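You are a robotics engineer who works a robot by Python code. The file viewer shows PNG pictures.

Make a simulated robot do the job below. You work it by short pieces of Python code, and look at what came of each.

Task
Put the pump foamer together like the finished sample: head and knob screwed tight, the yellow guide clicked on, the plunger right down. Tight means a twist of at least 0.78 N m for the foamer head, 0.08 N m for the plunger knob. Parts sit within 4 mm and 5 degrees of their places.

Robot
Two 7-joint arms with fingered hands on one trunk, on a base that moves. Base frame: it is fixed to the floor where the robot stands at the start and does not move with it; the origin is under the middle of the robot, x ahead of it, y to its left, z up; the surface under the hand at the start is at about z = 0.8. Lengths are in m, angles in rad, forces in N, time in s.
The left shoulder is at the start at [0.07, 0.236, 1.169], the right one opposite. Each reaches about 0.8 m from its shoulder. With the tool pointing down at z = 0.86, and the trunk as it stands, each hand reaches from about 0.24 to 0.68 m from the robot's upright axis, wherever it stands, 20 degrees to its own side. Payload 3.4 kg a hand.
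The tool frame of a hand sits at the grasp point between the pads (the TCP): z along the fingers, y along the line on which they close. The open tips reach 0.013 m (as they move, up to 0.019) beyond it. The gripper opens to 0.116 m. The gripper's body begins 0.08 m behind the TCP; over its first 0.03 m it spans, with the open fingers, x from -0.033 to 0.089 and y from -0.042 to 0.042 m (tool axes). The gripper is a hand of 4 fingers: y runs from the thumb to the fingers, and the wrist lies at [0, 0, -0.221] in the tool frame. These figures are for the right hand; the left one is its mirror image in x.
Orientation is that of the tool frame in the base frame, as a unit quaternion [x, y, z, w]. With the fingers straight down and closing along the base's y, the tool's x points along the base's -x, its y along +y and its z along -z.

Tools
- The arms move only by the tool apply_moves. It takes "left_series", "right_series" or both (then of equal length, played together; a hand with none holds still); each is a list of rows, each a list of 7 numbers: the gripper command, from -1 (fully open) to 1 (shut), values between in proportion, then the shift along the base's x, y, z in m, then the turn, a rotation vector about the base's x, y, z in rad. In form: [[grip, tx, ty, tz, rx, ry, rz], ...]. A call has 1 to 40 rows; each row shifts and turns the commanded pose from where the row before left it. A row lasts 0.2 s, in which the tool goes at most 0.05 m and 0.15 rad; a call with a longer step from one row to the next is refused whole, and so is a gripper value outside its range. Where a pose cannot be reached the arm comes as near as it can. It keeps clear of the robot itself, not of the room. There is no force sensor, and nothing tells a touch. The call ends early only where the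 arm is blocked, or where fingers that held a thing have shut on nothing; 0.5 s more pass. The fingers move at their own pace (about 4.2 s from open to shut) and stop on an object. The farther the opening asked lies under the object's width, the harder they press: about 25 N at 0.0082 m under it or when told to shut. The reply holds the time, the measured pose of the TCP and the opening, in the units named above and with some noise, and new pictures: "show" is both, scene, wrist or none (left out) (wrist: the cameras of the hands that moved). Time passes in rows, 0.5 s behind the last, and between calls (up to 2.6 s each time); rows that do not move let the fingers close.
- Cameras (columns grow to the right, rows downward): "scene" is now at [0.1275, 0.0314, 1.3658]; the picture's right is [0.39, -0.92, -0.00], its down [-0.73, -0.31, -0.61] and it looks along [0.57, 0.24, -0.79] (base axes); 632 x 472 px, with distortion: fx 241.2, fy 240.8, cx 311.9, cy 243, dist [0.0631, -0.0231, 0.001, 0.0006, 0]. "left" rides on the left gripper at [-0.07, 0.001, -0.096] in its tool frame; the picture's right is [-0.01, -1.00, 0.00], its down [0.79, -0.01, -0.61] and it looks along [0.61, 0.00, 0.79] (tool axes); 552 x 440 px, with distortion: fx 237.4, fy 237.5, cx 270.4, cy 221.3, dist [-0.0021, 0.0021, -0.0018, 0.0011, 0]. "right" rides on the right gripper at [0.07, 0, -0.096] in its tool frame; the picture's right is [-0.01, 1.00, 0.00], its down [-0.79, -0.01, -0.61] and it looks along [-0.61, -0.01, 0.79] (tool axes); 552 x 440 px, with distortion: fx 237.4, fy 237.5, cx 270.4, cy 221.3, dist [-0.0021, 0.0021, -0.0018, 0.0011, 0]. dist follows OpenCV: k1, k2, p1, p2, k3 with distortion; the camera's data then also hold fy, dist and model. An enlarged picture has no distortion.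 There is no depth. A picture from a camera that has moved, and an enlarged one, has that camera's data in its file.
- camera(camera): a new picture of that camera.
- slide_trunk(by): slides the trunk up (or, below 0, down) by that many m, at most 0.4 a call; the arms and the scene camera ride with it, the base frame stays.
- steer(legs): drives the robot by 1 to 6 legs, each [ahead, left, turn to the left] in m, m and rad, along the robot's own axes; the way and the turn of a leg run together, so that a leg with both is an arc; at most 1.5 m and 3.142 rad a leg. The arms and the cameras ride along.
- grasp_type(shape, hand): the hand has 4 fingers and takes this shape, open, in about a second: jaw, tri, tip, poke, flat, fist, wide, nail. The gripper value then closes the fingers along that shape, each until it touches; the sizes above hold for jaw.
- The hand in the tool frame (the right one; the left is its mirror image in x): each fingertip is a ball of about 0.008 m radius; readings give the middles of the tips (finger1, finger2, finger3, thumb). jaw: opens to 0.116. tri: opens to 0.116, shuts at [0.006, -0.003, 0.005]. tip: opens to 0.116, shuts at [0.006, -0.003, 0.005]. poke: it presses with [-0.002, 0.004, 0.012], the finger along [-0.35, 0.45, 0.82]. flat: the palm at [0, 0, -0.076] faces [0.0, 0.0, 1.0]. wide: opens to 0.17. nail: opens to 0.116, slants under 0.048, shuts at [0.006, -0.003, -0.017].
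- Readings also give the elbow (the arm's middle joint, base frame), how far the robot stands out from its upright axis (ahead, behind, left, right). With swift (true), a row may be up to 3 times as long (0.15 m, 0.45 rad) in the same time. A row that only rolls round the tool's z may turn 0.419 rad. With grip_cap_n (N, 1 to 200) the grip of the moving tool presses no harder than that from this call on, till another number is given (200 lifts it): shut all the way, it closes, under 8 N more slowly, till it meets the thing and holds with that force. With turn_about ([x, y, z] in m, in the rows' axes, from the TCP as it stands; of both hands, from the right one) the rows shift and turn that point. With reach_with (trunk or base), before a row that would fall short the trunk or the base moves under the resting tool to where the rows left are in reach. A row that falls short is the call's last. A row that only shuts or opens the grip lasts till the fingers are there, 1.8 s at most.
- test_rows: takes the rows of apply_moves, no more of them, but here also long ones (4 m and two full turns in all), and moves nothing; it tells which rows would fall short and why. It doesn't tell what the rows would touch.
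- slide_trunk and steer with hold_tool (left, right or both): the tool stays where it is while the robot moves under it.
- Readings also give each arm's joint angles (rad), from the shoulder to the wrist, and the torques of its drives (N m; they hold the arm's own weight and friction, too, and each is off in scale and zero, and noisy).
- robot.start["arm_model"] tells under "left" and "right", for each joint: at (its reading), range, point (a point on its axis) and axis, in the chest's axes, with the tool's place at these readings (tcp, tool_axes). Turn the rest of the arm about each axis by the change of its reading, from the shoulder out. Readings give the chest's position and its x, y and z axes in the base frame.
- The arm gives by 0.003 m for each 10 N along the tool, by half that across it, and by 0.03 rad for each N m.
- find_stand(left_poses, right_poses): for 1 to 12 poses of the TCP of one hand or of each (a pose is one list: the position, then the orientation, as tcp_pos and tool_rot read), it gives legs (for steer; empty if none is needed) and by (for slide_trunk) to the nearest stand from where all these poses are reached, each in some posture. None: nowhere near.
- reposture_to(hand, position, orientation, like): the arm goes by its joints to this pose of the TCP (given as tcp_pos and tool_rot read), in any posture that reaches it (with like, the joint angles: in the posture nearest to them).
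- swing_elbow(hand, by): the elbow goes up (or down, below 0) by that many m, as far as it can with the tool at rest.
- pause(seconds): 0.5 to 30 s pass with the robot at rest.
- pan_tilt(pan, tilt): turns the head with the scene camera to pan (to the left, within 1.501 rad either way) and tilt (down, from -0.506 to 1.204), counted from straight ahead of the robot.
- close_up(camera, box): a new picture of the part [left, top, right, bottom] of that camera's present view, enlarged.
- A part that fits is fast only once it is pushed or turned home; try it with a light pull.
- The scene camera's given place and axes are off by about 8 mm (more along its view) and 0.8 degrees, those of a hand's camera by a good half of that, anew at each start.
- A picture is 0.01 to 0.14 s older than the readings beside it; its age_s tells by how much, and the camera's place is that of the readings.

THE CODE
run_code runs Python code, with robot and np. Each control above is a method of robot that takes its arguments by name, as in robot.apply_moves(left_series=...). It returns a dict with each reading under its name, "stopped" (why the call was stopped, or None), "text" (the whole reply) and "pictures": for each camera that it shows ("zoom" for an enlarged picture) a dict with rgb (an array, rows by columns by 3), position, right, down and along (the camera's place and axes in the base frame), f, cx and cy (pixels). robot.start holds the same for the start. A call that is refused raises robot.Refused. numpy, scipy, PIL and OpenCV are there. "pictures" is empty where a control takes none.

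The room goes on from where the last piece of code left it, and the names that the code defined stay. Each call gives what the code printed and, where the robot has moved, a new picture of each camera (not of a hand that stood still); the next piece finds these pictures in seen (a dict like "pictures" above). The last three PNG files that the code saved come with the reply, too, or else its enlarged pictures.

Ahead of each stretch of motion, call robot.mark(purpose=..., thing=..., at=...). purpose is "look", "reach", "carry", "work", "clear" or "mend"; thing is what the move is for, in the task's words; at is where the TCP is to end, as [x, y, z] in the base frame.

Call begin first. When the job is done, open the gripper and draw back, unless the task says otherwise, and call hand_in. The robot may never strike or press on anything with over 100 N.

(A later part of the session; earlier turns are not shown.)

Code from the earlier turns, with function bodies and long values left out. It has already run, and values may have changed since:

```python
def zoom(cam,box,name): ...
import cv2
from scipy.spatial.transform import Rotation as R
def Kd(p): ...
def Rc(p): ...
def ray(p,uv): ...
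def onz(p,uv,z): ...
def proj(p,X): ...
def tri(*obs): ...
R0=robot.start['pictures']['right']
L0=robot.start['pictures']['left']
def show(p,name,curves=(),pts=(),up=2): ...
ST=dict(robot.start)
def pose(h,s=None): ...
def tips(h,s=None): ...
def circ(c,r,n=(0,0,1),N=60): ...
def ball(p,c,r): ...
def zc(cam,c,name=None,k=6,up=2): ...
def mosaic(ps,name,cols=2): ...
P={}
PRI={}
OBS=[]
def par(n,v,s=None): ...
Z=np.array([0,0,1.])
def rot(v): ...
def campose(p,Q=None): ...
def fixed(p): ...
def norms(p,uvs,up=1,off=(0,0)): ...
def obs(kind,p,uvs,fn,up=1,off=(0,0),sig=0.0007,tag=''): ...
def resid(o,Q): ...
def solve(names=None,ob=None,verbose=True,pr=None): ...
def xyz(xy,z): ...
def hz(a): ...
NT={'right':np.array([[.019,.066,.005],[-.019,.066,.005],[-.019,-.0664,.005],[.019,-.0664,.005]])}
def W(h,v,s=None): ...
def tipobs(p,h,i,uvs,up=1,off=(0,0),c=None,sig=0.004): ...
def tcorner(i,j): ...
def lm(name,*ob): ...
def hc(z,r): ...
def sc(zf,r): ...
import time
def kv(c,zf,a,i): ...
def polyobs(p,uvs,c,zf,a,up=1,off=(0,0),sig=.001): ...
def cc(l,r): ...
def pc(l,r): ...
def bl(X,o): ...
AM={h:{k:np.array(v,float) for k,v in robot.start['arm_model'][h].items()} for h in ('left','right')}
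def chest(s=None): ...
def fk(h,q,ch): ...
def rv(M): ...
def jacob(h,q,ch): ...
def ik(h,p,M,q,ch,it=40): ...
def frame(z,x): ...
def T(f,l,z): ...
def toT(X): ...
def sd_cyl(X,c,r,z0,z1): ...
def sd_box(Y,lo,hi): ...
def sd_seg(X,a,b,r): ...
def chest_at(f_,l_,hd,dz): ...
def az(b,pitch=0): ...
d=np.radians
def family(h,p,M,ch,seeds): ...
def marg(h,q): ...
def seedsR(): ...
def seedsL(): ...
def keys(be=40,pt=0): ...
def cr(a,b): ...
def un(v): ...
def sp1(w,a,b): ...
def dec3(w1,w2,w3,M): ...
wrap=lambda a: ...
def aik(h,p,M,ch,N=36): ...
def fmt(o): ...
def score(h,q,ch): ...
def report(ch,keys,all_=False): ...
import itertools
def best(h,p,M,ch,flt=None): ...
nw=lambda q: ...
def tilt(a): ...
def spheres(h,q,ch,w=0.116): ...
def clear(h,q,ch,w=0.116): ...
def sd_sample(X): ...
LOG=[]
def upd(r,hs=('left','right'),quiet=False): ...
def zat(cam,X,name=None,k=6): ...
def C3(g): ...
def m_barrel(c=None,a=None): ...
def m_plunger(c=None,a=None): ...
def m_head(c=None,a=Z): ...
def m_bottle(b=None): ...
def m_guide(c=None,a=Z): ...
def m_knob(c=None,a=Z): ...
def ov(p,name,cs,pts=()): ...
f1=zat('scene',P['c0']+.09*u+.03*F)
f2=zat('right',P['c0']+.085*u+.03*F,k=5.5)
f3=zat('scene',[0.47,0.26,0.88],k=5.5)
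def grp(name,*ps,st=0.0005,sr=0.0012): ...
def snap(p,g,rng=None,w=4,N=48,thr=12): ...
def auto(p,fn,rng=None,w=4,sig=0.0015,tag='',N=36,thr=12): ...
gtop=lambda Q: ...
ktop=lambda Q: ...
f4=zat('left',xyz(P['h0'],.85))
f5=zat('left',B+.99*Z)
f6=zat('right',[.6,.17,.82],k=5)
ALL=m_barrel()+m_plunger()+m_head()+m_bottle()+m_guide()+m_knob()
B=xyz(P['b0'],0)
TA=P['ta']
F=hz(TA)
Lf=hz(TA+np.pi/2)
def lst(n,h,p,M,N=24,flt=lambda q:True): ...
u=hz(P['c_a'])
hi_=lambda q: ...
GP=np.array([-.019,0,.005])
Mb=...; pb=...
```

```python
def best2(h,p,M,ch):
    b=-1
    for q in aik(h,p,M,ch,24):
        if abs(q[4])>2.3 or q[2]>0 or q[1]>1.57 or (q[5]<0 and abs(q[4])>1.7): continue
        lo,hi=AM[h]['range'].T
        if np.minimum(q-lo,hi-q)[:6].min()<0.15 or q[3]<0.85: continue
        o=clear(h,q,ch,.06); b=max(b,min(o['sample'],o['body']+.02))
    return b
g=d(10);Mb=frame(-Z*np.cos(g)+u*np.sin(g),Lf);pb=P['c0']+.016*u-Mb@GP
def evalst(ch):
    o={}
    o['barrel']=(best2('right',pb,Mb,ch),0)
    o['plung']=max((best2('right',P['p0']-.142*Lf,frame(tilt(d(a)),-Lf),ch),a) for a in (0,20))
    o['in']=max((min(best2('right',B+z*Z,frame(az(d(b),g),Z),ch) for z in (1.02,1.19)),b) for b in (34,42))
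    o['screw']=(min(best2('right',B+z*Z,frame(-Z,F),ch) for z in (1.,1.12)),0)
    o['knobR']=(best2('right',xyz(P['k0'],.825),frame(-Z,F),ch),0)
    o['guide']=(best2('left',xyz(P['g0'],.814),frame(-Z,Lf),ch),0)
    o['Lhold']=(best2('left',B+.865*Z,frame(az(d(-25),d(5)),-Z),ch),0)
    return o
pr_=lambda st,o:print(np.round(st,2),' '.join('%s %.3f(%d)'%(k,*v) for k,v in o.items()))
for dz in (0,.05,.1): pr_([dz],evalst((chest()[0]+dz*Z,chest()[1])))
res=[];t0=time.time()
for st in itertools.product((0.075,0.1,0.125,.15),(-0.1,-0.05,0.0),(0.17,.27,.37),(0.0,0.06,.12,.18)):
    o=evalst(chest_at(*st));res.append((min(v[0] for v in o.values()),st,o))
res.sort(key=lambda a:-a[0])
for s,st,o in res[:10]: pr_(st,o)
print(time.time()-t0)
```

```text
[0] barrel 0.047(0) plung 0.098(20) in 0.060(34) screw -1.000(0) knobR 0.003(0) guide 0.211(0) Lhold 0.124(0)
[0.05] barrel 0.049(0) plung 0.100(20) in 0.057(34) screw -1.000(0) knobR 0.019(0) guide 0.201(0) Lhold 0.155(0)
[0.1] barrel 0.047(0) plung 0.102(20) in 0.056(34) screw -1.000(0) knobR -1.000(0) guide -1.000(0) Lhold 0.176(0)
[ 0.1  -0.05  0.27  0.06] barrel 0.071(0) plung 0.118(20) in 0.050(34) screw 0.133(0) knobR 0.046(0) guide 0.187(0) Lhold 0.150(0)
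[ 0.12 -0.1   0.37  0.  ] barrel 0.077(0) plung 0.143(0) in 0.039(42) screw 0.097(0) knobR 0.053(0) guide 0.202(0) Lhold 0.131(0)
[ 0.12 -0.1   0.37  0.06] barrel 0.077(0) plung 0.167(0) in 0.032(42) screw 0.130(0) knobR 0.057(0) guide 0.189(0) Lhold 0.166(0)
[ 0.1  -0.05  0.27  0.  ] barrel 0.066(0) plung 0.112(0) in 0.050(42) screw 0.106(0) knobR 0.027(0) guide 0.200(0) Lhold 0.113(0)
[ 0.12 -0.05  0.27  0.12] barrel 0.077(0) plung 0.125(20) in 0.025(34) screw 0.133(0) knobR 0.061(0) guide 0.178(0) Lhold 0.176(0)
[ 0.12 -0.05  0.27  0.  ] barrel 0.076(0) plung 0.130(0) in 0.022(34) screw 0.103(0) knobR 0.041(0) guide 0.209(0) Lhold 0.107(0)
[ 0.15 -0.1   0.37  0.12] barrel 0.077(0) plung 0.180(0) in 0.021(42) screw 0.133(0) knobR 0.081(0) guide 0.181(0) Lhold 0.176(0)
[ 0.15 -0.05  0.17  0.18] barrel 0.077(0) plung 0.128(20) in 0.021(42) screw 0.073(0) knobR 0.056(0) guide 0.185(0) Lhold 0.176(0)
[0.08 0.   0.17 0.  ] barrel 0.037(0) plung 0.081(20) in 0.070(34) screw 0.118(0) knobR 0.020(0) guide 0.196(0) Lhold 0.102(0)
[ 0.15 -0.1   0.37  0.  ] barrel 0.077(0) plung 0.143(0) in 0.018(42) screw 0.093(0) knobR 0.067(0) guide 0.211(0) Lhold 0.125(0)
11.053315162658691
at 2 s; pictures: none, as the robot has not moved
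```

```python
robot.mark(purpose='reach',thing='blue pump barrel',at=[float(x) for x in pb])
upd(robot.steer(legs=[[0.023,0.002,0.096]]),quiet=True)
upd(robot.slide_trunk(by=0.06));print(ST['chest position'],ST['chest axes'],toT(ST['chest position']))
pr_([0],evalst(chest()))
lst('barrel','right',pb,Mb,flt=hi_)
lst('pre','right',pb+.08*Z,Mb,flt=hi_)
lst('lift','right',pb+.28*Z,Mb,flt=hi_)
Mi=frame(az(d(38),g),Z)
lst('up','right',B+1.175*Z-Mi@GP,Mi,flt=hi_)
lst('in','right',B+1.001*Z-Mi@GP,Mi,flt=hi_)
```

```text
t 5.0 left p [0.4068 0.3485 1.2089] T [0.489  0.2186 1.2089] z [-0.002  0.002 -1.   ] x [-0.963 -0.269  0.002] w 0.116 
   q [-0.164, 2.265, 0.541, 1.937, -0.826, 1.581, -0.948] elbT [0.229 0.384 1.406] tau [5.7, 4.84, 4.6, -3.4, -0.03, -0.05, -0.01]
t 5.0 right p [ 0.586  -0.3099  1.2623] T [ 0.4738 -0.4636  1.2623] z [-0.004 -0.001 -1.   ] x [-0.964 -0.267  0.004] w 0.1159 
   q [0.049, 2.243, 0.25, 1.635, -0.864, 1.773, 1.78] elbT [ 0.18  -0.498  1.407] tau [6.33, 8.38, 4.24, -2.7, -0.15, -0.02, -0.03]
[0.1104, -0.0201, 1.2297] [[0.9638, 0.2665, -0.0015], [-0.2665, 0.9638, 0.0003], [0.0015, 0.0001, 1.0]] [ 0.1001 -0.0506  1.2297]
[0] barrel 0.071(0) plung 0.118(20) in 0.050(34) screw 0.133(0) knobR 0.046(0) guide 0.187(0) Lhold 0.150(0)
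barrel [ 1.71  0.37 -2.41  1.37  1.79 -0.98  0.87] elb [ 0.42 -0.37  1.25] sam 0.071 tab 0.091 roo 0.121 bot 0.193 bod 0.186
barrel [ 1.71  0.37 -2.41  1.37 -1.35  0.98 -2.27] elb [ 0.42 -0.37  1.25] sam 0.071 tab 0.091 roo 0.120 bot 0.193 bod 0.186
barrel [ 1.57  0.48 -2.15  1.37  1.57 -1.14  0.89] elb [ 0.41 -0.4   1.21] sam 0.068 tab 0.091 roo 0.121 bot 0.193 bod 0.195
barrel [ 1.57  0.48 -2.15  1.37 -1.57  1.14 -2.25] elb [ 0.41 -0.4   1.21] sam 0.068 tab 0.091 roo 0.120 bot 0.193 bod 0.195
pre [ 1.97  0.38 -2.48  1.51  1.95 -1.03  0.83] elb [ 0.41 -0.38  1.31] sam 0.077 tab 0.171 roo 0.120 bot 0.206 bod 0.178
pre [ 1.97  0.38 -2.48  1.51 -1.19  1.03 -2.31] elb [ 0.41 -0.38  1.31] sam 0.077 tab 0.171 roo 0.120 bot 0.206 bod 0.178
pre [ 1.82  0.51 -2.24  1.51  1.73 -1.19  0.88] elb [ 0.41 -0.41  1.27] sam 0.077 tab 0.171 roo 0.121 bot 0.206 bod 0.196
pre [ 1.82  0.51 -2.24  1.51 -1.41  1.19 -2.26] elb [ 0.41 -0.41  1.27] sam 0.077 tab 0.171 roo 0.120 bot 0.206 bod 0.196
pre [ 1.63  0.61 -1.95  1.51  1.53 -1.36  0.89] elb [ 0.4  -0.43  1.23] sam 0.077 tab 0.171 roo 0.121 bot 0.206 bod 0.207
pre [ 1.63  0.61 -1.95  1.51 -1.61  1.36 -2.25] elb [ 0.4  -0.43  1.23] sam 0.077 tab 0.171 roo 0.120 bot 0.206 bod 0.207
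lift [ 2.44  0.33 -2.55  1.5  -0.8   1.31 -2.55] elb [ 0.35 -0.37  1.42] sam 0.126 tab 0.371 roo 0.120 bot 0.302 bod 0.151
lift [ 2.31  0.47 -2.31  1.5  -1.02  1.45 -2.44] elb [ 0.36 -0.4   1.39] sam 0.126 tab 0.371 roo 0.120 bot 0.302 bod 0.170
lift [ 2.13  0.58 -2.04  1.5   1.92 -1.6   0.77] elb [ 0.37 -0.42  1.35] sam 0.126 tab 0.371 roo 0.121 bot 0.302 bod 0.187
lift [ 2.13  0.58 -2.04  1.5  -1.22  1.6  -2.37] elb [ 0.37 -0.42  1.35] sam 0.126 tab 0.371 roo 0.120 bot 0.302 bod 0.187
lift [ 1.91  0.64 -1.73  1.5   1.72 -1.76  0.81] elb [ 0.39 -0.43  1.31] sam 0.126 tab 0.371 roo 0.121 bot 0.302 bod 0.202
lift [ 1.91  0.64 -1.73  1.5  -1.42  1.77 -2.33] elb [ 0.39 -0.43  1.31] sam 0.126 tab 0.371 roo 0.120 bot 0.302 bod 0.202
lift [ 1.68  0.64 -1.41  1.5   1.52 -1.93  0.82] elb [ 0.4  -0.43  1.26] sam 0.126 tab 0.371 roo 0.121 bot 0.302 bod 0.208
lift [ 1.68  0.64 -1.41  1.5  -1.62  1.93 -2.32] elb [ 0.4  -0.43  1.26] sam 0.126 tab 0.371 roo 0.120 bot 0.302 bod 0.208
up [ 2.63 -0.01 -2.09  2.36  0.41 -1.07 -2.17] elb [ 0.31 -0.26  1.46] sam 0.178 tab 0.351 roo 0.260 bot 0.170 bod 0.015
up [ 2.41  0.11 -2.    2.36  0.39 -1.16 -2.41] elb [ 0.36 -0.3   1.43] sam 0.177 tab 0.351 roo 0.260 bot 0.170 bod 0.036
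up [ 2.17  0.2  -1.89  2.36  0.35 -1.24 -2.64] elb [ 0.39 -0.32  1.38] sam 0.165 tab 0.351 roo 0.260 bot 0.170 bod 0.038
up [ 1.92  0.27 -1.76  2.36  0.29 -1.31 -2.87] elb [ 0.42 -0.34  1.32] sam 0.144 tab 0.351 roo 0.260 bot 0.170 bod 0.038
in [ 2.09 -0.38 -2.42  2.16  0.08 -1.47 -2.02] elb [ 0.39 -0.17  1.33] sam 0.061 tab 0.177 roo 0.204 bot 0.041 bod 0.038
in [ 1.92 -0.2  -2.37  2.16 -0.04 -1.47 -2.24] elb [ 0.42 -0.22  1.3 ] sam 0.061 tab 0.177 roo 0.204 bot 0.041 bod 0.038
in [ 1.75 -0.04 -2.29  2.16 -0.16 -1.45 -2.46] elb [ 0.44 -0.26  1.26] sam 0.041 tab 0.177 roo 0.204 bot 0.041 bod 0.038
in [ 1.56  0.11 -2.18  2.16 -0.27 -1.4  -2.67] elb [ 0.44 -0.3   1.21] sam 0.014 tab 0.177 roo 0.204 bot 0.041 bod 0.038
at 5 s; pictures: scene, right, left
```

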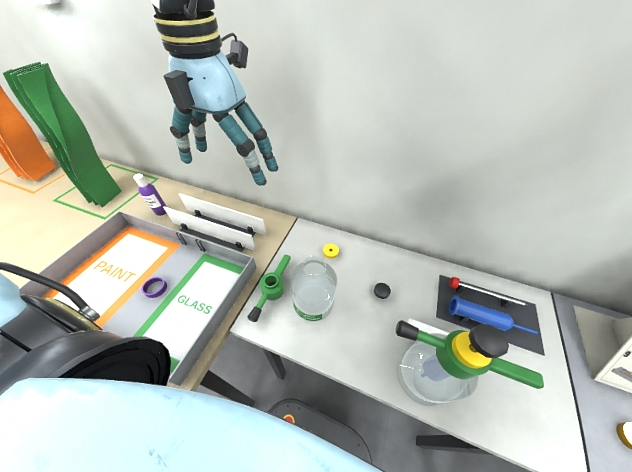

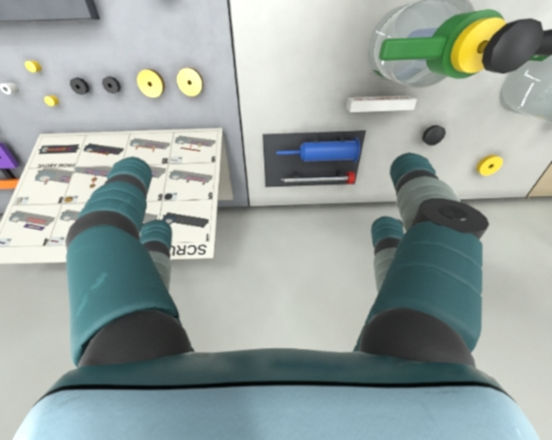

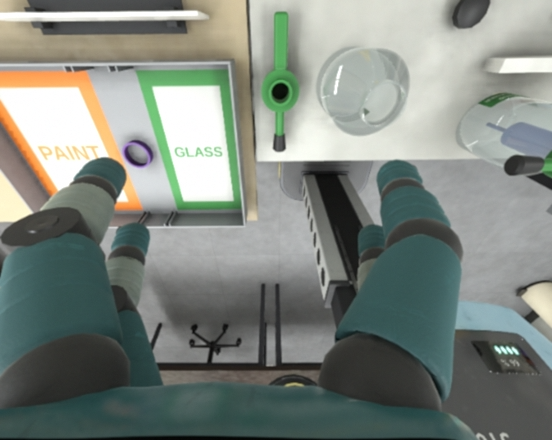

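```python
def near(h,p,M,like,N=72):
    fam=aik(h,p,M,chest(),N); return min(fam,key=lambda q:np.linalg.norm(q-like)) if fam else None
def jpath(h,q1,q0=None,n=11,w=.116):
    q0=np.array(ST[h+'_joint angles']) if q0 is None else q0
    for t in np.linspace(0,1,n):
        q=q0+t*(q1-q0);p,M,pts,_=fk(h,q,chest())
        print(round(t,2),'tcp',np.round(toT(p),3),'z',np.round(toT(M[:,2]),2),'elb',np.round(toT(pts[3]),2),fmt(clear(h,q,chest(),w)))
for dz in (.31,.15):
    q1=near('right',pb+dz*Z,Mb,np.array([1.7+dz*1.8,.5,-2.2,1.5,-1.2,1.4,-2.35]));print(q1);jpath('right',q1)
```

```text
[ 2.2508  0.5273 -2.1403  1.4559 -1.1085  1.5961 -2.4241]
0.0 tcp [ 0.471 -0.463  1.265] z [-0.  0. -1.] elb [ 0.18 -0.5   1.41] sam 0.230 tab 0.448 roo 0.182 bot 0.516 bod 0.233
0.1 tcp [ 0.457 -0.507  1.237] z [ 0.06  0.17 -0.98] elb [ 0.15 -0.53  1.36] sam 0.246 tab 0.435 roo 0.143 bot 0.520 bod 0.254
0.2 tcp [ 0.456 -0.521  1.196] z [ 0.1   0.33 -0.94] elb [ 0.15 -0.55  1.32] sam 0.226 tab 0.420 roo 0.098 bot 0.519 bod 0.272
0.3 tcp [ 0.472 -0.507  1.153] z [ 0.1   0.47 -0.87] elb [ 0.16 -0.56  1.27] sam 0.193 tab 0.390 roo 0.049 bot 0.513 bod 0.283
0.4 tcp [ 0.499 -0.468  1.12 ] z [ 0.06  0.57 -0.82] elb [ 0.19 -0.56  1.23] sam 0.153 tab 0.343 roo 0.075 bot 0.504 bod 0.284
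0.5 tcp [ 0.528 -0.413  1.102] z [-0.02  0.62 -0.79] elb [ 0.23 -0.55  1.22] sam 0.118 tab 0.324 roo 0.055 bot 0.493 bod 0.275
0.6 tcp [ 0.552 -0.353  1.095] z [-0.1   0.59 -0.8 ] elb [ 0.28 -0.54  1.22] sam 0.106 tab 0.333 roo 0.125 bot 0.453 bod 0.262
0.7 tcp [ 0.568 -0.3    1.097] z [-0.16  0.49 -0.86] elb [ 0.32 -0.51  1.24] sam 0.106 tab 0.341 roo 0.107 bot 0.402 bod 0.248
0.8 tcp [ 0.58  -0.265  1.103] z [-0.17  0.31 -0.93] elb [ 0.35 -0.48  1.27] sam 0.085 tab 0.355 roo 0.108 bot 0.366 bod 0.230
0.9 tcp [ 0.593 -0.252  1.117] z [-0.11  0.09 -0.99] elb [ 0.37 -0.45  1.32] sam 0.085 tab 0.374 roo 0.121 bot 0.336 bod 0.205
1.0 tcp [ 0.61  -0.266  1.145] z [ 0.   -0.17 -0.98] elb [ 0.36 -0.41  1.37] sam 0.110 tab 0.401 roo 0.105 bot 0.323 bod 0.177
[ 1.9577  0.5558 -2.1908  1.561  -1.3371  1.3183 -2.289 ]
0.0 tcp [ 0.471 -0.463  1.265] z [-0.  0. -1.] elb [ 0.18 -0.5   1.41] sam 0.230 tab 0.448 roo 0.182 bot 0.516 bod 0.233
0.1 tcp [ 0.462 -0.51   1.225] z [ 0.05  0.14 -0.99] elb [ 0.16 -0.53  1.36] sam 0.237 tab 0.436 roo 0.132 bot 0.519 bod 0.253
0.2 tcp [ 0.463 -0.527  1.172] z [ 0.08  0.28 -0.96] elb [ 0.15 -0.55  1.32] sam 0.209 tab 0.420 roo 0.074 bot 0.518 bod 0.271
0.3 tcp [ 0.477 -0.514  1.115] z [ 0.08  0.41 -0.91] elb [ 0.16 -0.56  1.27] sam 0.169 tab 0.362 roo 0.014 bot 0.513 bod 0.283
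0.4 tcp [ 0.501 -0.475  1.066] z [ 0.05  0.49 -0.87] elb [ 0.19 -0.56  1.23] sam 0.125 tab 0.300 roo 0.040 bot 0.504 bod 0.284
0.5 tcp [ 0.527 -0.419  1.029] z [-0.02  0.53 -0.84] elb [ 0.23 -0.55  1.21] sam 0.090 tab 0.261 roo 0.012 bot 0.471 bod 0.276
0.6 tcp [ 0.548 -0.356  1.005] z [-0.09  0.51 -0.85] elb [ 0.27 -0.54  1.2 ] sam 0.083 tab 0.246 roo 0.098 bot 0.413 bod 0.263
0.7 tcp [ 0.562 -0.301  0.989] z [-0.15  0.43 -0.89] elb [ 0.32 -0.52  1.2 ] sam 0.087 tab 0.236 roo 0.115 bot 0.354 bod 0.249
0.8 tcp [ 0.573 -0.263  0.979] z [-0.16  0.27 -0.95] elb [ 0.35 -0.49  1.23] sam 0.061 tab 0.231 roo 0.111 bot 0.307 bod 0.234
0.9 tcp [ 0.586 -0.25   0.975] z [-0.11  0.07 -0.99] elb [ 0.38 -0.45  1.26] sam 0.048 tab 0.232 roo 0.127 bot 0.262 bod 0.217
1.0 tcp [ 0.61  -0.266  0.985] z [ 0.   -0.17 -0.98] elb [ 0.39 -0.42  1.31] sam 0.070 tab 0.241 roo 0.105 bot 0.235 bod 0.195
at 5 s; pictures: none, as the robot has not moved
```

```python
CMD={};GR={'left':-1.,'right':-1.}
for h in ('left','right'): CMD[h]=pose(h)
def fl(v): return [float(x) for x in v]
def repost(h,p,M,like):
    q=near(h,p,M,np.array(like,float))
    r=upd(robot.reposture_to(hand=h,position=fl(p),orientation=fl(R.from_matrix(M).as_quat()),like=fl(q)),[h]);CMD[h]=(np.array(p),M);err(h);return r
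def err(h):
    p,M=pose(h);print('  err',h,np.round(p-CMD[h][0],4),np.round(rv(M@CMD[h][1].T),4),'chest z',ST['chest position'][2])
robot.mark(purpose='reach',thing='blue pump barrel',at=fl(pb))
r=repost('right',pb+.31*Z,Mb,[2.25,.53,-2.14,1.46,-1.11,1.6,-2.42])
```

```text
t 9.6 right p [ 0.6618 -0.0811  1.1446] T [ 0.6115 -0.2658  1.1446] z [ 0.047 -0.167 -0.985] x [-0.28   0.944 -0.173] w 0.1159 
   q [2.229, 0.553, -2.093, 1.473, -1.141, 1.621, -2.403] elbT [ 0.368 -0.416  1.368] tau [13.2, 0.02, 4.9, -1.86, -0.19, 0.2, -0.02]
  err right [ 0.0017  0.0006 -0.0004] [-0.0004  0.0023 -0.0004] chest z 1.2303
at 10 s; pictures: scene, right
```

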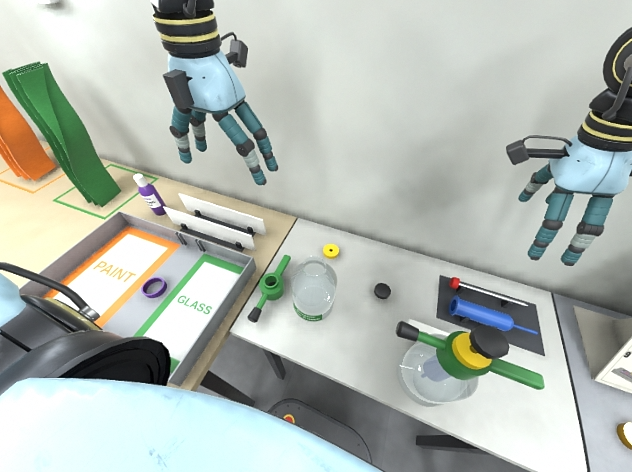

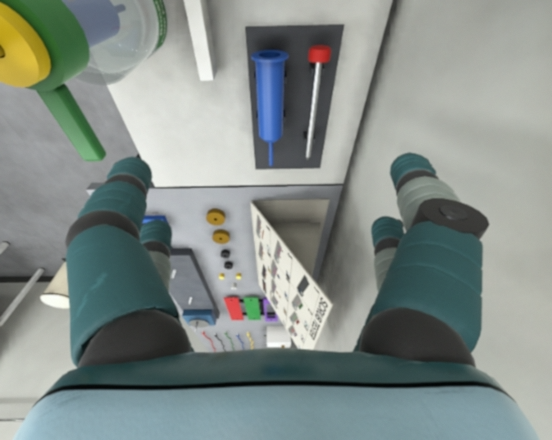

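```python
def gw(w): return float(np.clip(1-2*w/0.116,-1,1))
def interp(start,wps,v=0.04,w=0.12):
    out=[];p0,M0=start
    for wp in wps:
        p1,M1=np.array(wp[0],float),wp[1]; vv=wp[2] if len(wp)>2 else v; ww=wp[3] if len(wp)>3 else w
        a=rv(M1@M0.T); n=int(max(1,np.ceil(np.linalg.norm(p1-p0)/vv-1e-6),np.ceil(np.linalg.norm(a)/ww-1e-6)))
        out+=[(p0+(p1-p0)*k/n,rot(a*k/n)@M0) for k in range(1,n+1)]; p0,M0=p1,M1
    return out
def torows(h,poses,grip=None):
    p0,M0=CMD[h];rows=[]
    gs=[GR[h] if grip is None else grip]*len(poses) if np.ndim(grip)==0 else list(grip)+[grip[-1]]*(len(poses)-len(grip))
    for (p,M),g_ in zip(poses,gs):
        rows.append([float(g_),*fl(p-p0),*fl(rv(M@M0.T))]);p0,M0=p,M
    return rows
def play(h,poses,grip=None,quiet=False,**kw):
    rows=torows(h,poses,grip); r=upd(robot.apply_moves(**{h+'_series':rows},**kw),[h],quiet)
    GR[h]=rows[-1][0]; CMD[h]=poses[-1] if not r['stopped'] else pose(h)
    if not quiet: err(h);print('  clr',fmt(clear(h,np.array(ST[h+'_joint angles']),chest(),ST[h+'_width'])))
    return r
def go(h,wps,grip=None,v=0.04,w=0.12,**kw): return play(h,interp(CMD[h],wps,v,w),grip,**kw)
def test(h,poses): print(robot.test_rows(**{h+'_series':torows(h,poses)})['text'])
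def sim(h,poses,every=3,w=.06,q=None):
    q=np.array(ST[h+'_joint angles']) if q is None else q
    for k,(p,M) in enumerate(poses):
        q,e=ik(h,p,M,q,chest())
        if k%every==0 or k==len(poses)-1 or e>1e-3: print(k,'E' if e>1e-3 else '',np.round(toT(p),3),np.round(q,2),'elb',np.round(toT(fk(h,q,chest())[2][3]),2),fmt(clear(h,q,chest(),w)))
    return q
g1=zat('right',P['c0']+.08*u+.03*F,k=3.3);ALL=m_barrel()+m_plunger()+m_head()+m_bottle()+m_guide()+m_knob();ov(g1,'o1',ALL)
go('right',[(pb+.075*Z,Mb)],gw(.066))
print(ST['right_fingertips'])
g2=zat('right',P['c0']+.04*u+.02*F,k=2.2);ov(g2,'o2',ALL,tips('right'))
```

```text
! right joints allow a turn about the tool's z of [5.236, -0.698]
t 12.2 right p [ 0.6593 -0.0812  0.9107] T [ 0.6091 -0.2651  0.9107] z [ 0.047 -0.167 -0.985] x [-0.28   0.944 -0.173] w 0.0649 
   q [1.805, 0.534, -2.215, 1.531, -1.442, 1.203, -2.239] elbT [ 0.404 -0.412  1.27 ] tau [14.38, 0.67, 4.83, -0.84, -0.14, 0.21, -0.03]
  err right [-0.0008  0.0005  0.0007] [-0.0004  0.0023 -0.0004] chest z 1.23
  clr sam 0.074 tab 0.169 roo 0.121 bot 0.204 bod 0.199
[[0.0192, 0.0415, 0.0053], [-0.0188, 0.0417, 0.0048], [-0.0192, -0.0411, 0.005], [0.019, -0.0407, 0.004]]
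at 12 s; pictures: scene, right, o1.png, o2.png
```

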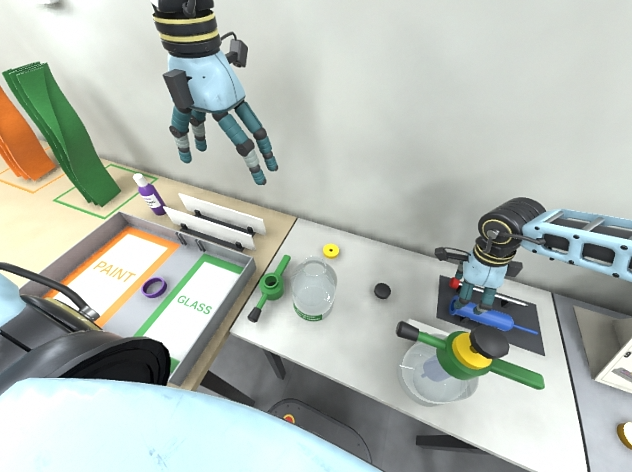

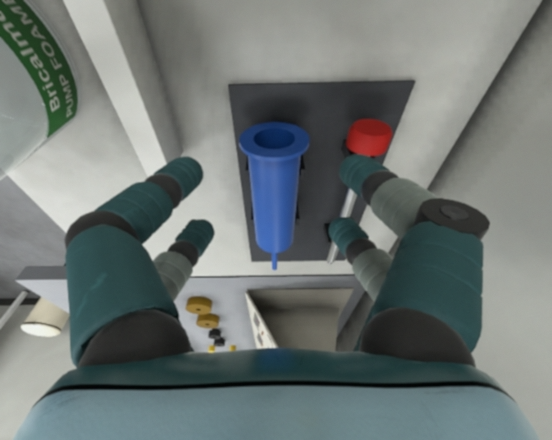

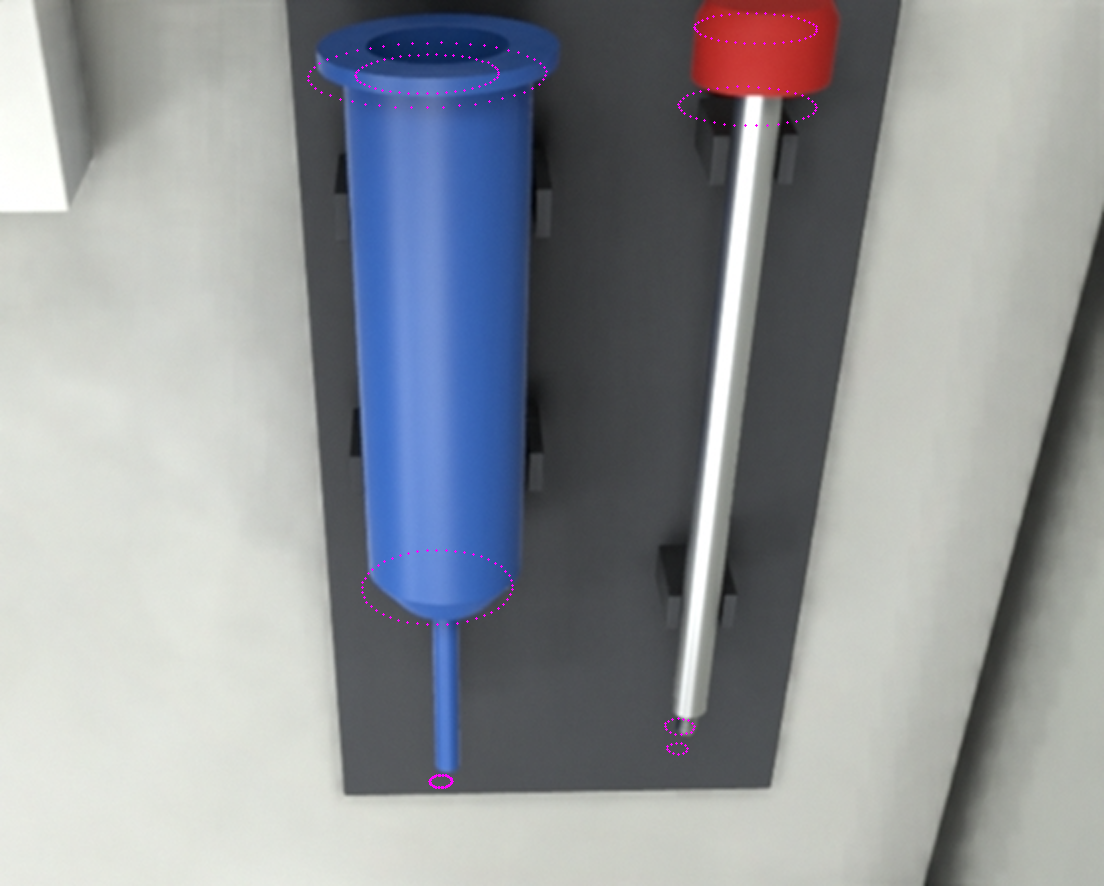

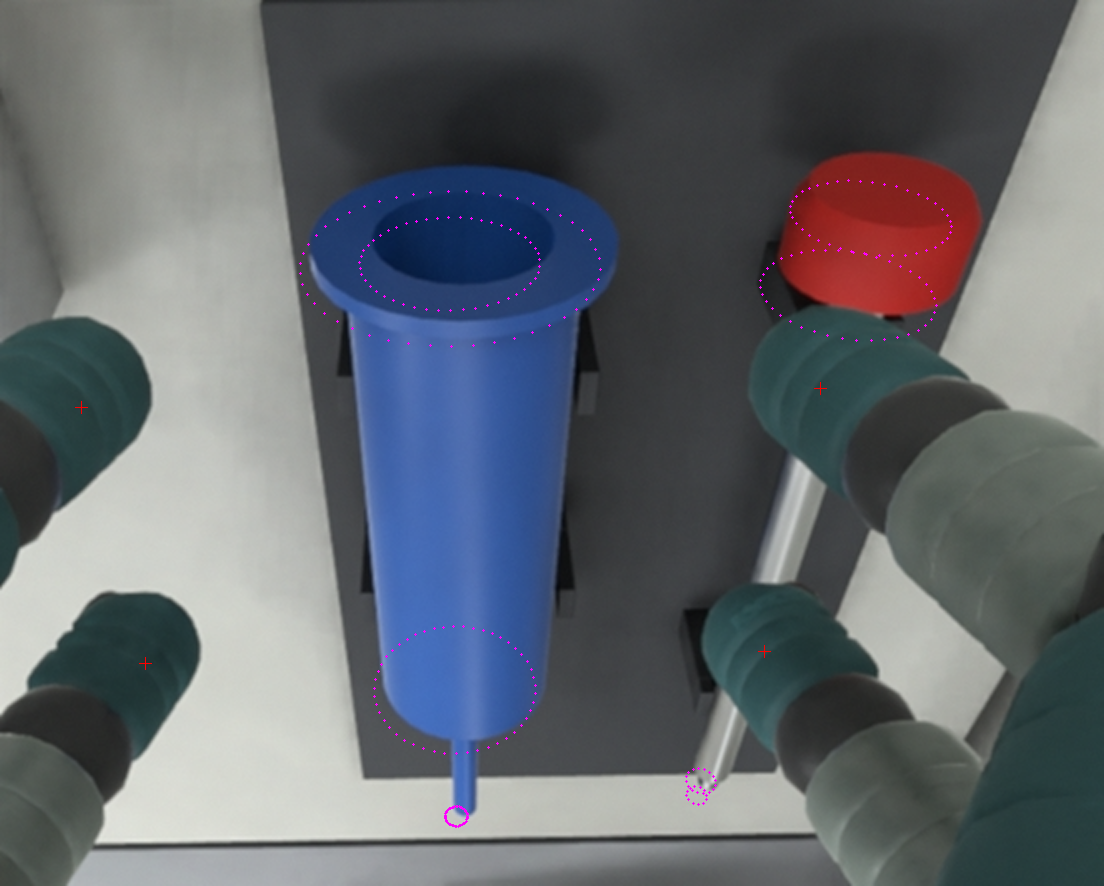

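```python
def camrel(p,h,s=None):
    a,M=pose(h,s); return M.T@(p['position']-a), rv(M.T@Rc(p))
print(camrel(R0,'right',robot.start));print(camrel(f2,'right',LOG[0]));print(camrel(g1,'right',LOG[-2]));print(camrel(g2,'right',LOG[-1]))
for i in range(3):
    r=robot.camera(camera='right');p=r['pictures']['right'];print(camrel(p,'right'),p['position'],[k for k in r])
print(camrel(seen['right'],'right'))
for s in [robot.start]+LOG:
    print([ (np.round(fk(h,s[h+'_joint angles'],chest(s))[0]-s[h+'_tcp_pos'],4)) for h in('left','right')],s['robot x, y, heading'],s['chest position'])
grp('vR2',g1,st=.001,sr=.002);grp('vR3',g2,st=.001,sr=.002)
obs('circ',g1,[(367,47),(400,31),(440,28),(485,33),(509,46),(480,60),(437,64),(392,60)],cc(None,'c_ri'),2,sig=.001,tag='cri')
obs('circ',g1,[(317,47),(360,22),(440,14),(520,24),(559,48)],cc(None,'c_Rf'),2,sig=.001,tag='cRf')
obs('cyl',g1,[(346,110),(357,340),(368,560),(533,110),(528,340),(523,560)],cc(None,'c_R'),2,sig=.001,tag='cR')
obs('cyl',g1,[(433,630),(435,760),(458,630),(459,760)],cc('c_L','c_rd'),2,sig=.001,tag='crd')
obs('circ',g1,[(447,771)],cc('c_L','c_rd'),2,sig=.001,tag='cL')
obs('cyl',g1,[(743,110),(710,400),(676,700),(779,110),(743,400),(707,700)],pc('p_Ls','p_rr'),2,sig=.001,tag='prr')
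obs('circ',g1,[(705,88),(760,97),(820,88)],pc('p_h','p_R'),2,sig=.001,tag='pR')
obs('circ',g2,[(373,240),(395,209),(463,192),(530,207),(554,238),(530,270),(463,284),(400,271)],cc(None,'c_ri'),2,sig=.0013,tag='cri')
obs('circ',g2,[(310,243),(350,192),(465,165),(580,192),(619,243),(570,301),(462,321),(360,301)],cc(None,'c_Rf'),2,sig=.0013,tag='cRf')
obs('circ',g2,[(392,708),(425,733),(463,741),(505,733),(537,708)],cc('c_Lb','c_R'),2,sig=.0013,tag='cLb')
obs('cyl',g2,[(452,750),(455,805),(477,750),(476,805)],cc('c_L','c_rd'),2,sig=.0013,tag='crd')
obs('circ',g2,[(812,176),(835,158),(880,152),(935,162),(968,185),(950,221),(900,226),(840,211)],pc(None,'p_r0'),2,sig=.0015,tag='pr0')
obs('pt',g1,(771,787),lambda Q:Q['l_matBR'],2,sig=.001,tag='mat');obs('pt',f1,(1106,400),lambda Q:Q['l_matBR'],2,tag='mat')
solve(pr=['zt','c0','c_a','c_R','p0','p_a','b0','h0','right','left','scene','v','rt'])
ALL=m_barrel()+m_plunger()+m_head()+m_bottle()+m_guide()+m_knob()
g3=zat('scene',P['c0']+.04*u+.05*Z);ov(g3,'o1',ALL+[ball(fixed(g3),t,.0078) for t in tips('right')])
```

```text
(array([ 0.0669,  0.0014, -0.0956]), array([-0.5075, -0.5154,  1.5177]))
(array([ 0.0687,  0.0011, -0.0943]), array([-0.5086, -0.5116,  1.5172]))
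(array([ 0.0694,  0.0011, -0.0956]), array([-0.5092, -0.5138,  1.5211]))
(array([ 0.069 ,  0.0011, -0.0954]), array([-0.5112, -0.5126,  1.5194]))
(array([ 0.069 ,  0.0011, -0.0954]), array([-0.5112, -0.5126,  1.5194])) [0.6366 0.0002 0.9927] ['stopped', 'text', 'taken', 'pictures']
(array([ 0.069 ,  0.0011, -0.0954]), array([-0.5112, -0.5126,  1.5194])) [0.6366 0.0002 0.9927] ['stopped', 'text', 'taken', 'pictures']
(array([ 0.069 ,  0.0011, -0.0954]), array([-0.5112, -0.5126,  1.5194])) [0.6366 0.0002 0.9927] ['stopped', 'text', 'taken', 'pictures']
(array([ 0.069 ,  0.0011, -0.0954]), array([-0.5112, -0.5126,  1.5194]))
[array([-0.0022, -0.0009,  0.0004]), array([-0.0018,  0.0003,  0.0016])] [0.0001, 0.0009, -0.003] [0.002, -0.0011, 1.1695]
[array([-0.0021,  0.0006,  0.0005]), array([-0.0027,  0.0007, -0.0001])] [0.0861, -0.0312, 0.172] [0.0876, -0.0268, 1.1691]
[array([-0.0021, -0.0004,  0.0002]), array([-0.0032, -0.0006, -0.0001])] [0.1131, -0.0159, 0.271] [0.1101, -0.0203, 1.169]
[array([-0.0031,  0.001 ,  0.0013]), array([-0.0024, -0.0001,  0.0022])] [0.1131, -0.0159, 0.271] [0.1104, -0.0201, 1.2297]
[array([-0.0015, -0.0001, -0.0001]), array([-0.002 , -0.0001,  0.002 ])] [0.1131, -0.0159, 0.271] [0.1129, -0.0184, 1.2303]
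[array([-0.0018,  0.    ,  0.0002]), array([-0.0011, -0.001 ,  0.0018])] [0.1131, -0.0159, 0.271] [0.113, -0.0184, 1.23]
scene_t [ 0.003   0.0018 -0.0069] +- [0.0007 0.0006 0.0007]
scene_r [ 0.0041  0.0067 -0.0052] +- [0.0012 0.0012 0.0009]
left_t [0.0079 0.0022 0.0023] +- [0.0003 0.0004 0.0004]
left_r [-0.0004  0.0006 -0.001 ] +- [0.002  0.0018 0.0014]
right_t [-0.0017  0.0015 -0.0058] +- [0.0003 0.0003 0.0005]
right_r [0.0004 0.0041 0.0077] +- [0.0012 0.0012 0.0008]
rt 0.0078 +- [0.0002]
zt 0.7995 +- [0.0008]
h0 [0.4096 0.3244] +- [0.0006 0.0005]
b0 [0.4512 0.2101] +- [0.0004 0.0003]
c0 [ 0.6622 -0.0842  0.8328] +- [0.0006 0.0005 0.0008]
c_a -1.2826 +- [0.0014]
c_Rf 0.026 +- [0.0001]
c_R 0.0206 +- [0.0001]
p0 [ 0.7278 -0.0574  0.8328] +- [0.0007 0.0005 0.001 ]
p_a -1.2799 +- [0.0019]
vR1_t [ 0.0007 -0.0001  0.0004] +- [0.0006 0.0004 0.0005]
vR1_r [ 0.0009 -0.002  -0.0025] +- [0.0008 0.001  0.0011]
vS1_t [0. 0. 0.] +- [0.0002 0.0003 0.0002]
vS1_r [ 0.0001 -0.     -0.0001] +- [0.0004 0.0004 0.0004]
vL1_t [ 0.0001  0.0005 -0.0009] +- [0.0004 0.0004 0.0005]
vL1_r [ 0.     -0.0013 -0.0005] +- [0.0009 0.001  0.0012]
vR2_t [-0.0002 -0.0027 -0.    ] +- [0.0007 0.001  0.0008]
vR2_r [-0.003   0.0004  0.0006] +- [0.0021 0.0016 0.0014]
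vR3_t [-0.0001 -0.0033  0.0002] +- [0.0006 0.0006 0.0006]
vR3_r [-0.0009 -0.0004 -0.0016] +- [0.0018 0.0019 0.0014]
rms 0.5650745868144946 bad: []
at 12 s; pictures: o1.png
```

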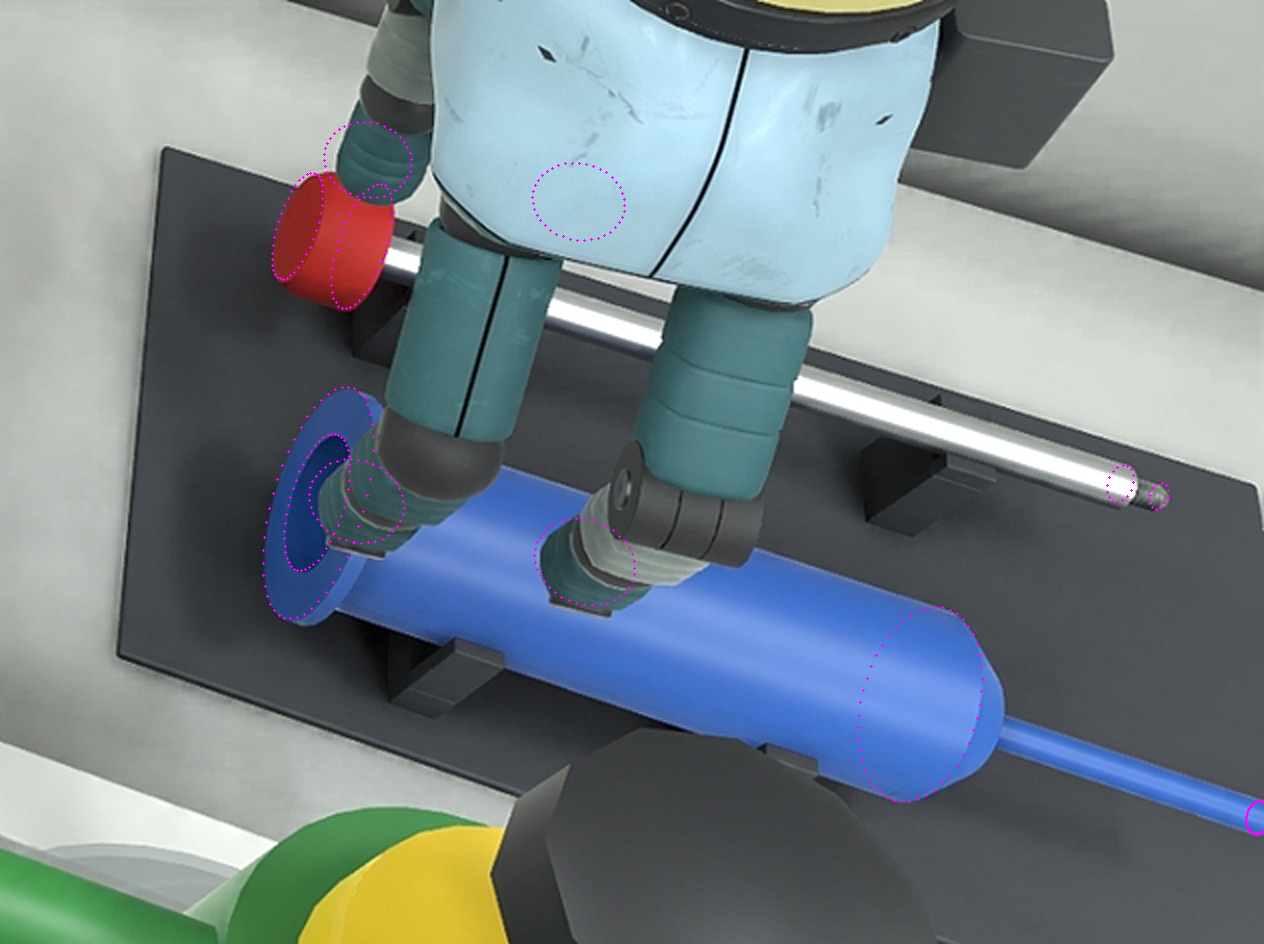

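```python
RELS={'right':[camrel(R0,'right',robot.start),camrel(f2,'right',LOG[0]),camrel(g1,'right',LOG[-2]),camrel(g2,'right',LOG[-1])],
      'left':[camrel(L0,'left',robot.start),camrel(f4,'left',LOG[0])]}
pl=robot.camera(camera='left')['pictures']['left'];RELS['left']+=[camrel(pl,'left',LOG[-1]),camrel(pl,'left',LOG[-2])]
RELS['right'].append((np.array([.07,0,-.096]),RELS['right'][-1][1]));RELS['left'].append((np.array([-.07,.001,-.096]),RELS['left'][0][1]))
for a in RELS['left']: print(a)
REL={h:(np.mean([a[0] for a in RELS[h]],0),rot(np.mean([a[1] for a in RELS[h]],0))) for h in RELS};print(REL)
def toolpic(p):
    t,M=REL[p['cam']];q={k:v for k,v in p.items() if k not in('_R','grp')}
    q.update(position=t,right=M[:,0],down=M[:,1],along=M[:,2]);return q
def picpose(p):
    t,M=REL[p['cam']];A=Rc(p)@M.T;return p['position']-A@t,A
print('pic vs cmd',picpose(g1)[0]-(pb+.31*Z),rv(picpose(g1)[1]@Mb.T),picpose(g2)[0]-(pb+.075*Z),rv(picpose(g2)[1]@Mb.T))
for o in OBS:
    if o['tag'].startswith('tip'):
        h='left' if 'left' in o['tag'] else 'right';i=int(o['tag'][-1])
        if o['p']['cam']!='scene':
            o['p']=toolpic(o['p']);o['fn']=lambda Q,c=NT[h][i]:(c,Q['rt'])
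        else:
            a,A=picpose(L0);o['fn']=lambda Q,c=a+A@NT[h][i],o0=L0['position']:(o0+Q['vL1_t']+rot(Q['vL1_r'])@(c-o0),Q['rt'])
    elif 'p' in o and o['p']['cam']!='scene' and 'grp' not in o['p']: o['p']['grp']='vL1' if o['p']['cam']=='left' else 'vR0'
grp('vR0')
for n in ('vR0','vR1','vR2','vR3','vL1'): PRI[n+'_t']=(np.zeros(3),np.array(.002));PRI[n+'_r']=(np.zeros(3),np.array(.004))
OBS.append(dict(kind='raw',fn=lambda Q:np.r_[(Q['vR0_t']-Q['vR1_t'])/.0007,(Q['vR0_r']-Q['vR1_r'])/.002],sig=1,tag='same'))
solve(pr=['zt','c0','c_a','c_R','p0','p_a','b0','h0','right','left','scene','v','rt'])
def W2T(p,X):
    # world model point -> tool frame, through the fitted pose of hand picture p
    o,M=campose(p);o2,M2=campose(toolpic(p));return o2+M2@M.T@(np.array(X)-o)
gp=W2T(g2,P['c0']+.016*hz(P['c_a']));print('grip point in tool',gp,'axis',W2T(g2,P['c0']+hz(P['c_a']))-W2T(g2,P['c0']))
dv=Mb@(gp-GP);print('move',dv,toT(dv))
```

```text
(array([-0.0716, -0.0005, -0.095 ]), array([-0.5084,  0.5134, -1.5168]))
(array([-0.0722, -0.0005, -0.0966]), array([-0.51  ,  0.5137, -1.5183]))
(array([-0.0708, -0.0001, -0.0948]), array([-0.5108,  0.5111, -1.5186]))
(array([-0.0708, -0.0001, -0.0948]), array([-0.5108,  0.5111, -1.5186]))
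(array([-0.07 ,  0.001, -0.096]), array([-0.5084,  0.5134, -1.5168]))
{'right': (array([ 0.0688,  0.001 , -0.0954]), array([[-0.0094, -0.7946, -0.607 ],
       [ 1.    , -0.0079, -0.0051],
       [-0.0007, -0.6071,  0.7946]])), 'left': (array([-0.0711, -0.    , -0.0955]), array([[-0.0081,  0.7947,  0.6069],
       [-1.    , -0.007 , -0.0042],
       [ 0.0009, -0.6069,  0.7948]]))}
pic vs cmd [ 0.0016  0.0012 -0.0003] [-0.0002  0.0018 -0.0026] [-0.0005  0.0007  0.0008] [-0.0006  0.0007 -0.0002]
scene_t [ 0.0032  0.0011 -0.0056] +- [0.0013 0.0012 0.0013]
scene_r [ 0.0039  0.0065 -0.0069] +- [0.0014 0.0015 0.0015]
left_t [0.0078 0.0017 0.0024] +- [0.0005 0.0005 0.0004]
left_r [0.0017 0.006  0.0014] +- [0.003  0.0028 0.0019]
right_t [-0.0014  0.003  -0.0051] +- [0.0005 0.0004 0.0005]
right_r [-0.0008  0.0033  0.0058] +- [0.0024 0.0026 0.0018]
rt 0.0078 +- [0.0002]
zt 0.8007 +- [0.0012]
h0 [0.4096 0.3236] +- [0.0012 0.0012]
b0 [0.4513 0.21  ] +- [0.0011 0.0011]
c0 [ 0.6621 -0.0833  0.8341] +- [0.0011 0.001  0.0012]
c_a -1.281 +- [0.0022]
c_Rf 0.0259 +- [0.0001]
c_R 0.0205 +- [0.0001]
p0 [ 0.7273 -0.0564  0.8341] +- [0.0012 0.0011 0.0014]
p_a -1.2781 +- [0.0025]
vR1_t [0.0009 0.0013 0.0002] +- [0.0012 0.0013 0.0011]
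vR1_r [ 0.0017  0.0008 -0.0019] +- [0.0024 0.0024 0.002 ]
vS1_t [-0.  0.  0.] +- [0.0003 0.0003 0.0002]
vS1_r [ 0.      0.0002 -0.0001] +- [0.0004 0.0004 0.0004]
vL1_t [-0.0001  0.0003 -0.0002] +- [0.0012 0.0012 0.0011]
vL1_r [0.0035 0.0029 0.0004] +- [0.0027 0.0028 0.0026]
vR2_t [-0.0004 -0.0009 -0.0008] +- [0.0014 0.0013 0.0013]
vR2_r [-0.0014  0.0003  0.0018] +- [0.003  0.0032 0.0023]
vR3_t [-0.0007 -0.0013  0.0001] +- [0.0012 0.0011 0.0011]
vR3_r [ 0.     -0.0012 -0.001 ] +- [0.0029 0.0035 0.0022]
vR0_t [ 0.0006  0.0015 -0.0001] +- [0.0011 0.0013 0.0011]
vR0_r [0.0005 0.0021 0.0017] +- [0.0025 0.0023 0.0019]
rms 0.5771364952388416 bad: []
grip point in tool [-0.0042  0.0029  0.0787] axis [-0.9847  0.003   0.1743]
move [ 0.0023  0.0025 -0.0752] [ 0.0029  0.0018 -0.0752]
at 12 s; pictures: none, as the robot has not moved
```

```python
B=xyz(P['b0'],0);zt=P['zt']
pg=CMD['right'][0]+dv-.0005*Z
go('right',[(pg+.03*Z,Mb),(pg,Mb,.015)],quiet=True)
play('right',[(pg,Mb)]*3,gw(.030))
print(ST['right_fingertips'])
g4=zc('right',(272,230),k=2.2);ov(g4,'o1',m_barrel())
g5=zat('scene',P['c0']+.04*u+.02*Z);ov(g5,'o2',m_barrel())
```

```text
! right joints allow a turn about the tool's z of [5.236, -0.698]
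! right joints allow a turn about the tool's z of [5.236, -0.698]
t 15.7 right p [ 0.6647 -0.0791  0.8345] T [ 0.6148 -0.2647  0.8345] z [ 0.048 -0.165 -0.985] x [-0.28   0.945 -0.172] w 0.0311 
   q [1.595, 0.471, -2.187, 1.374, -1.543, 1.115, -2.244] elbT [ 0.419 -0.395  1.221] tau [13.44, 0.28, 3.9, -0.43, -0.08, 0.13, -0.04]
  err right [0.0023 0.0001 0.0002] [ 0.0012  0.0011 -0.0003] chest z 1.2285
  clr sam 0.070 tab 0.092 roo 0.122 bot 0.194 bod 0.194
[[0.018, 0.0235, 0.0045], [-0.0193, 0.0257, 0.0065], [-0.019, -0.0258, 0.0056], [0.0188, -0.023, 0.0044]]
at 16 s; pictures: scene, right, o1.png, o2.png
```

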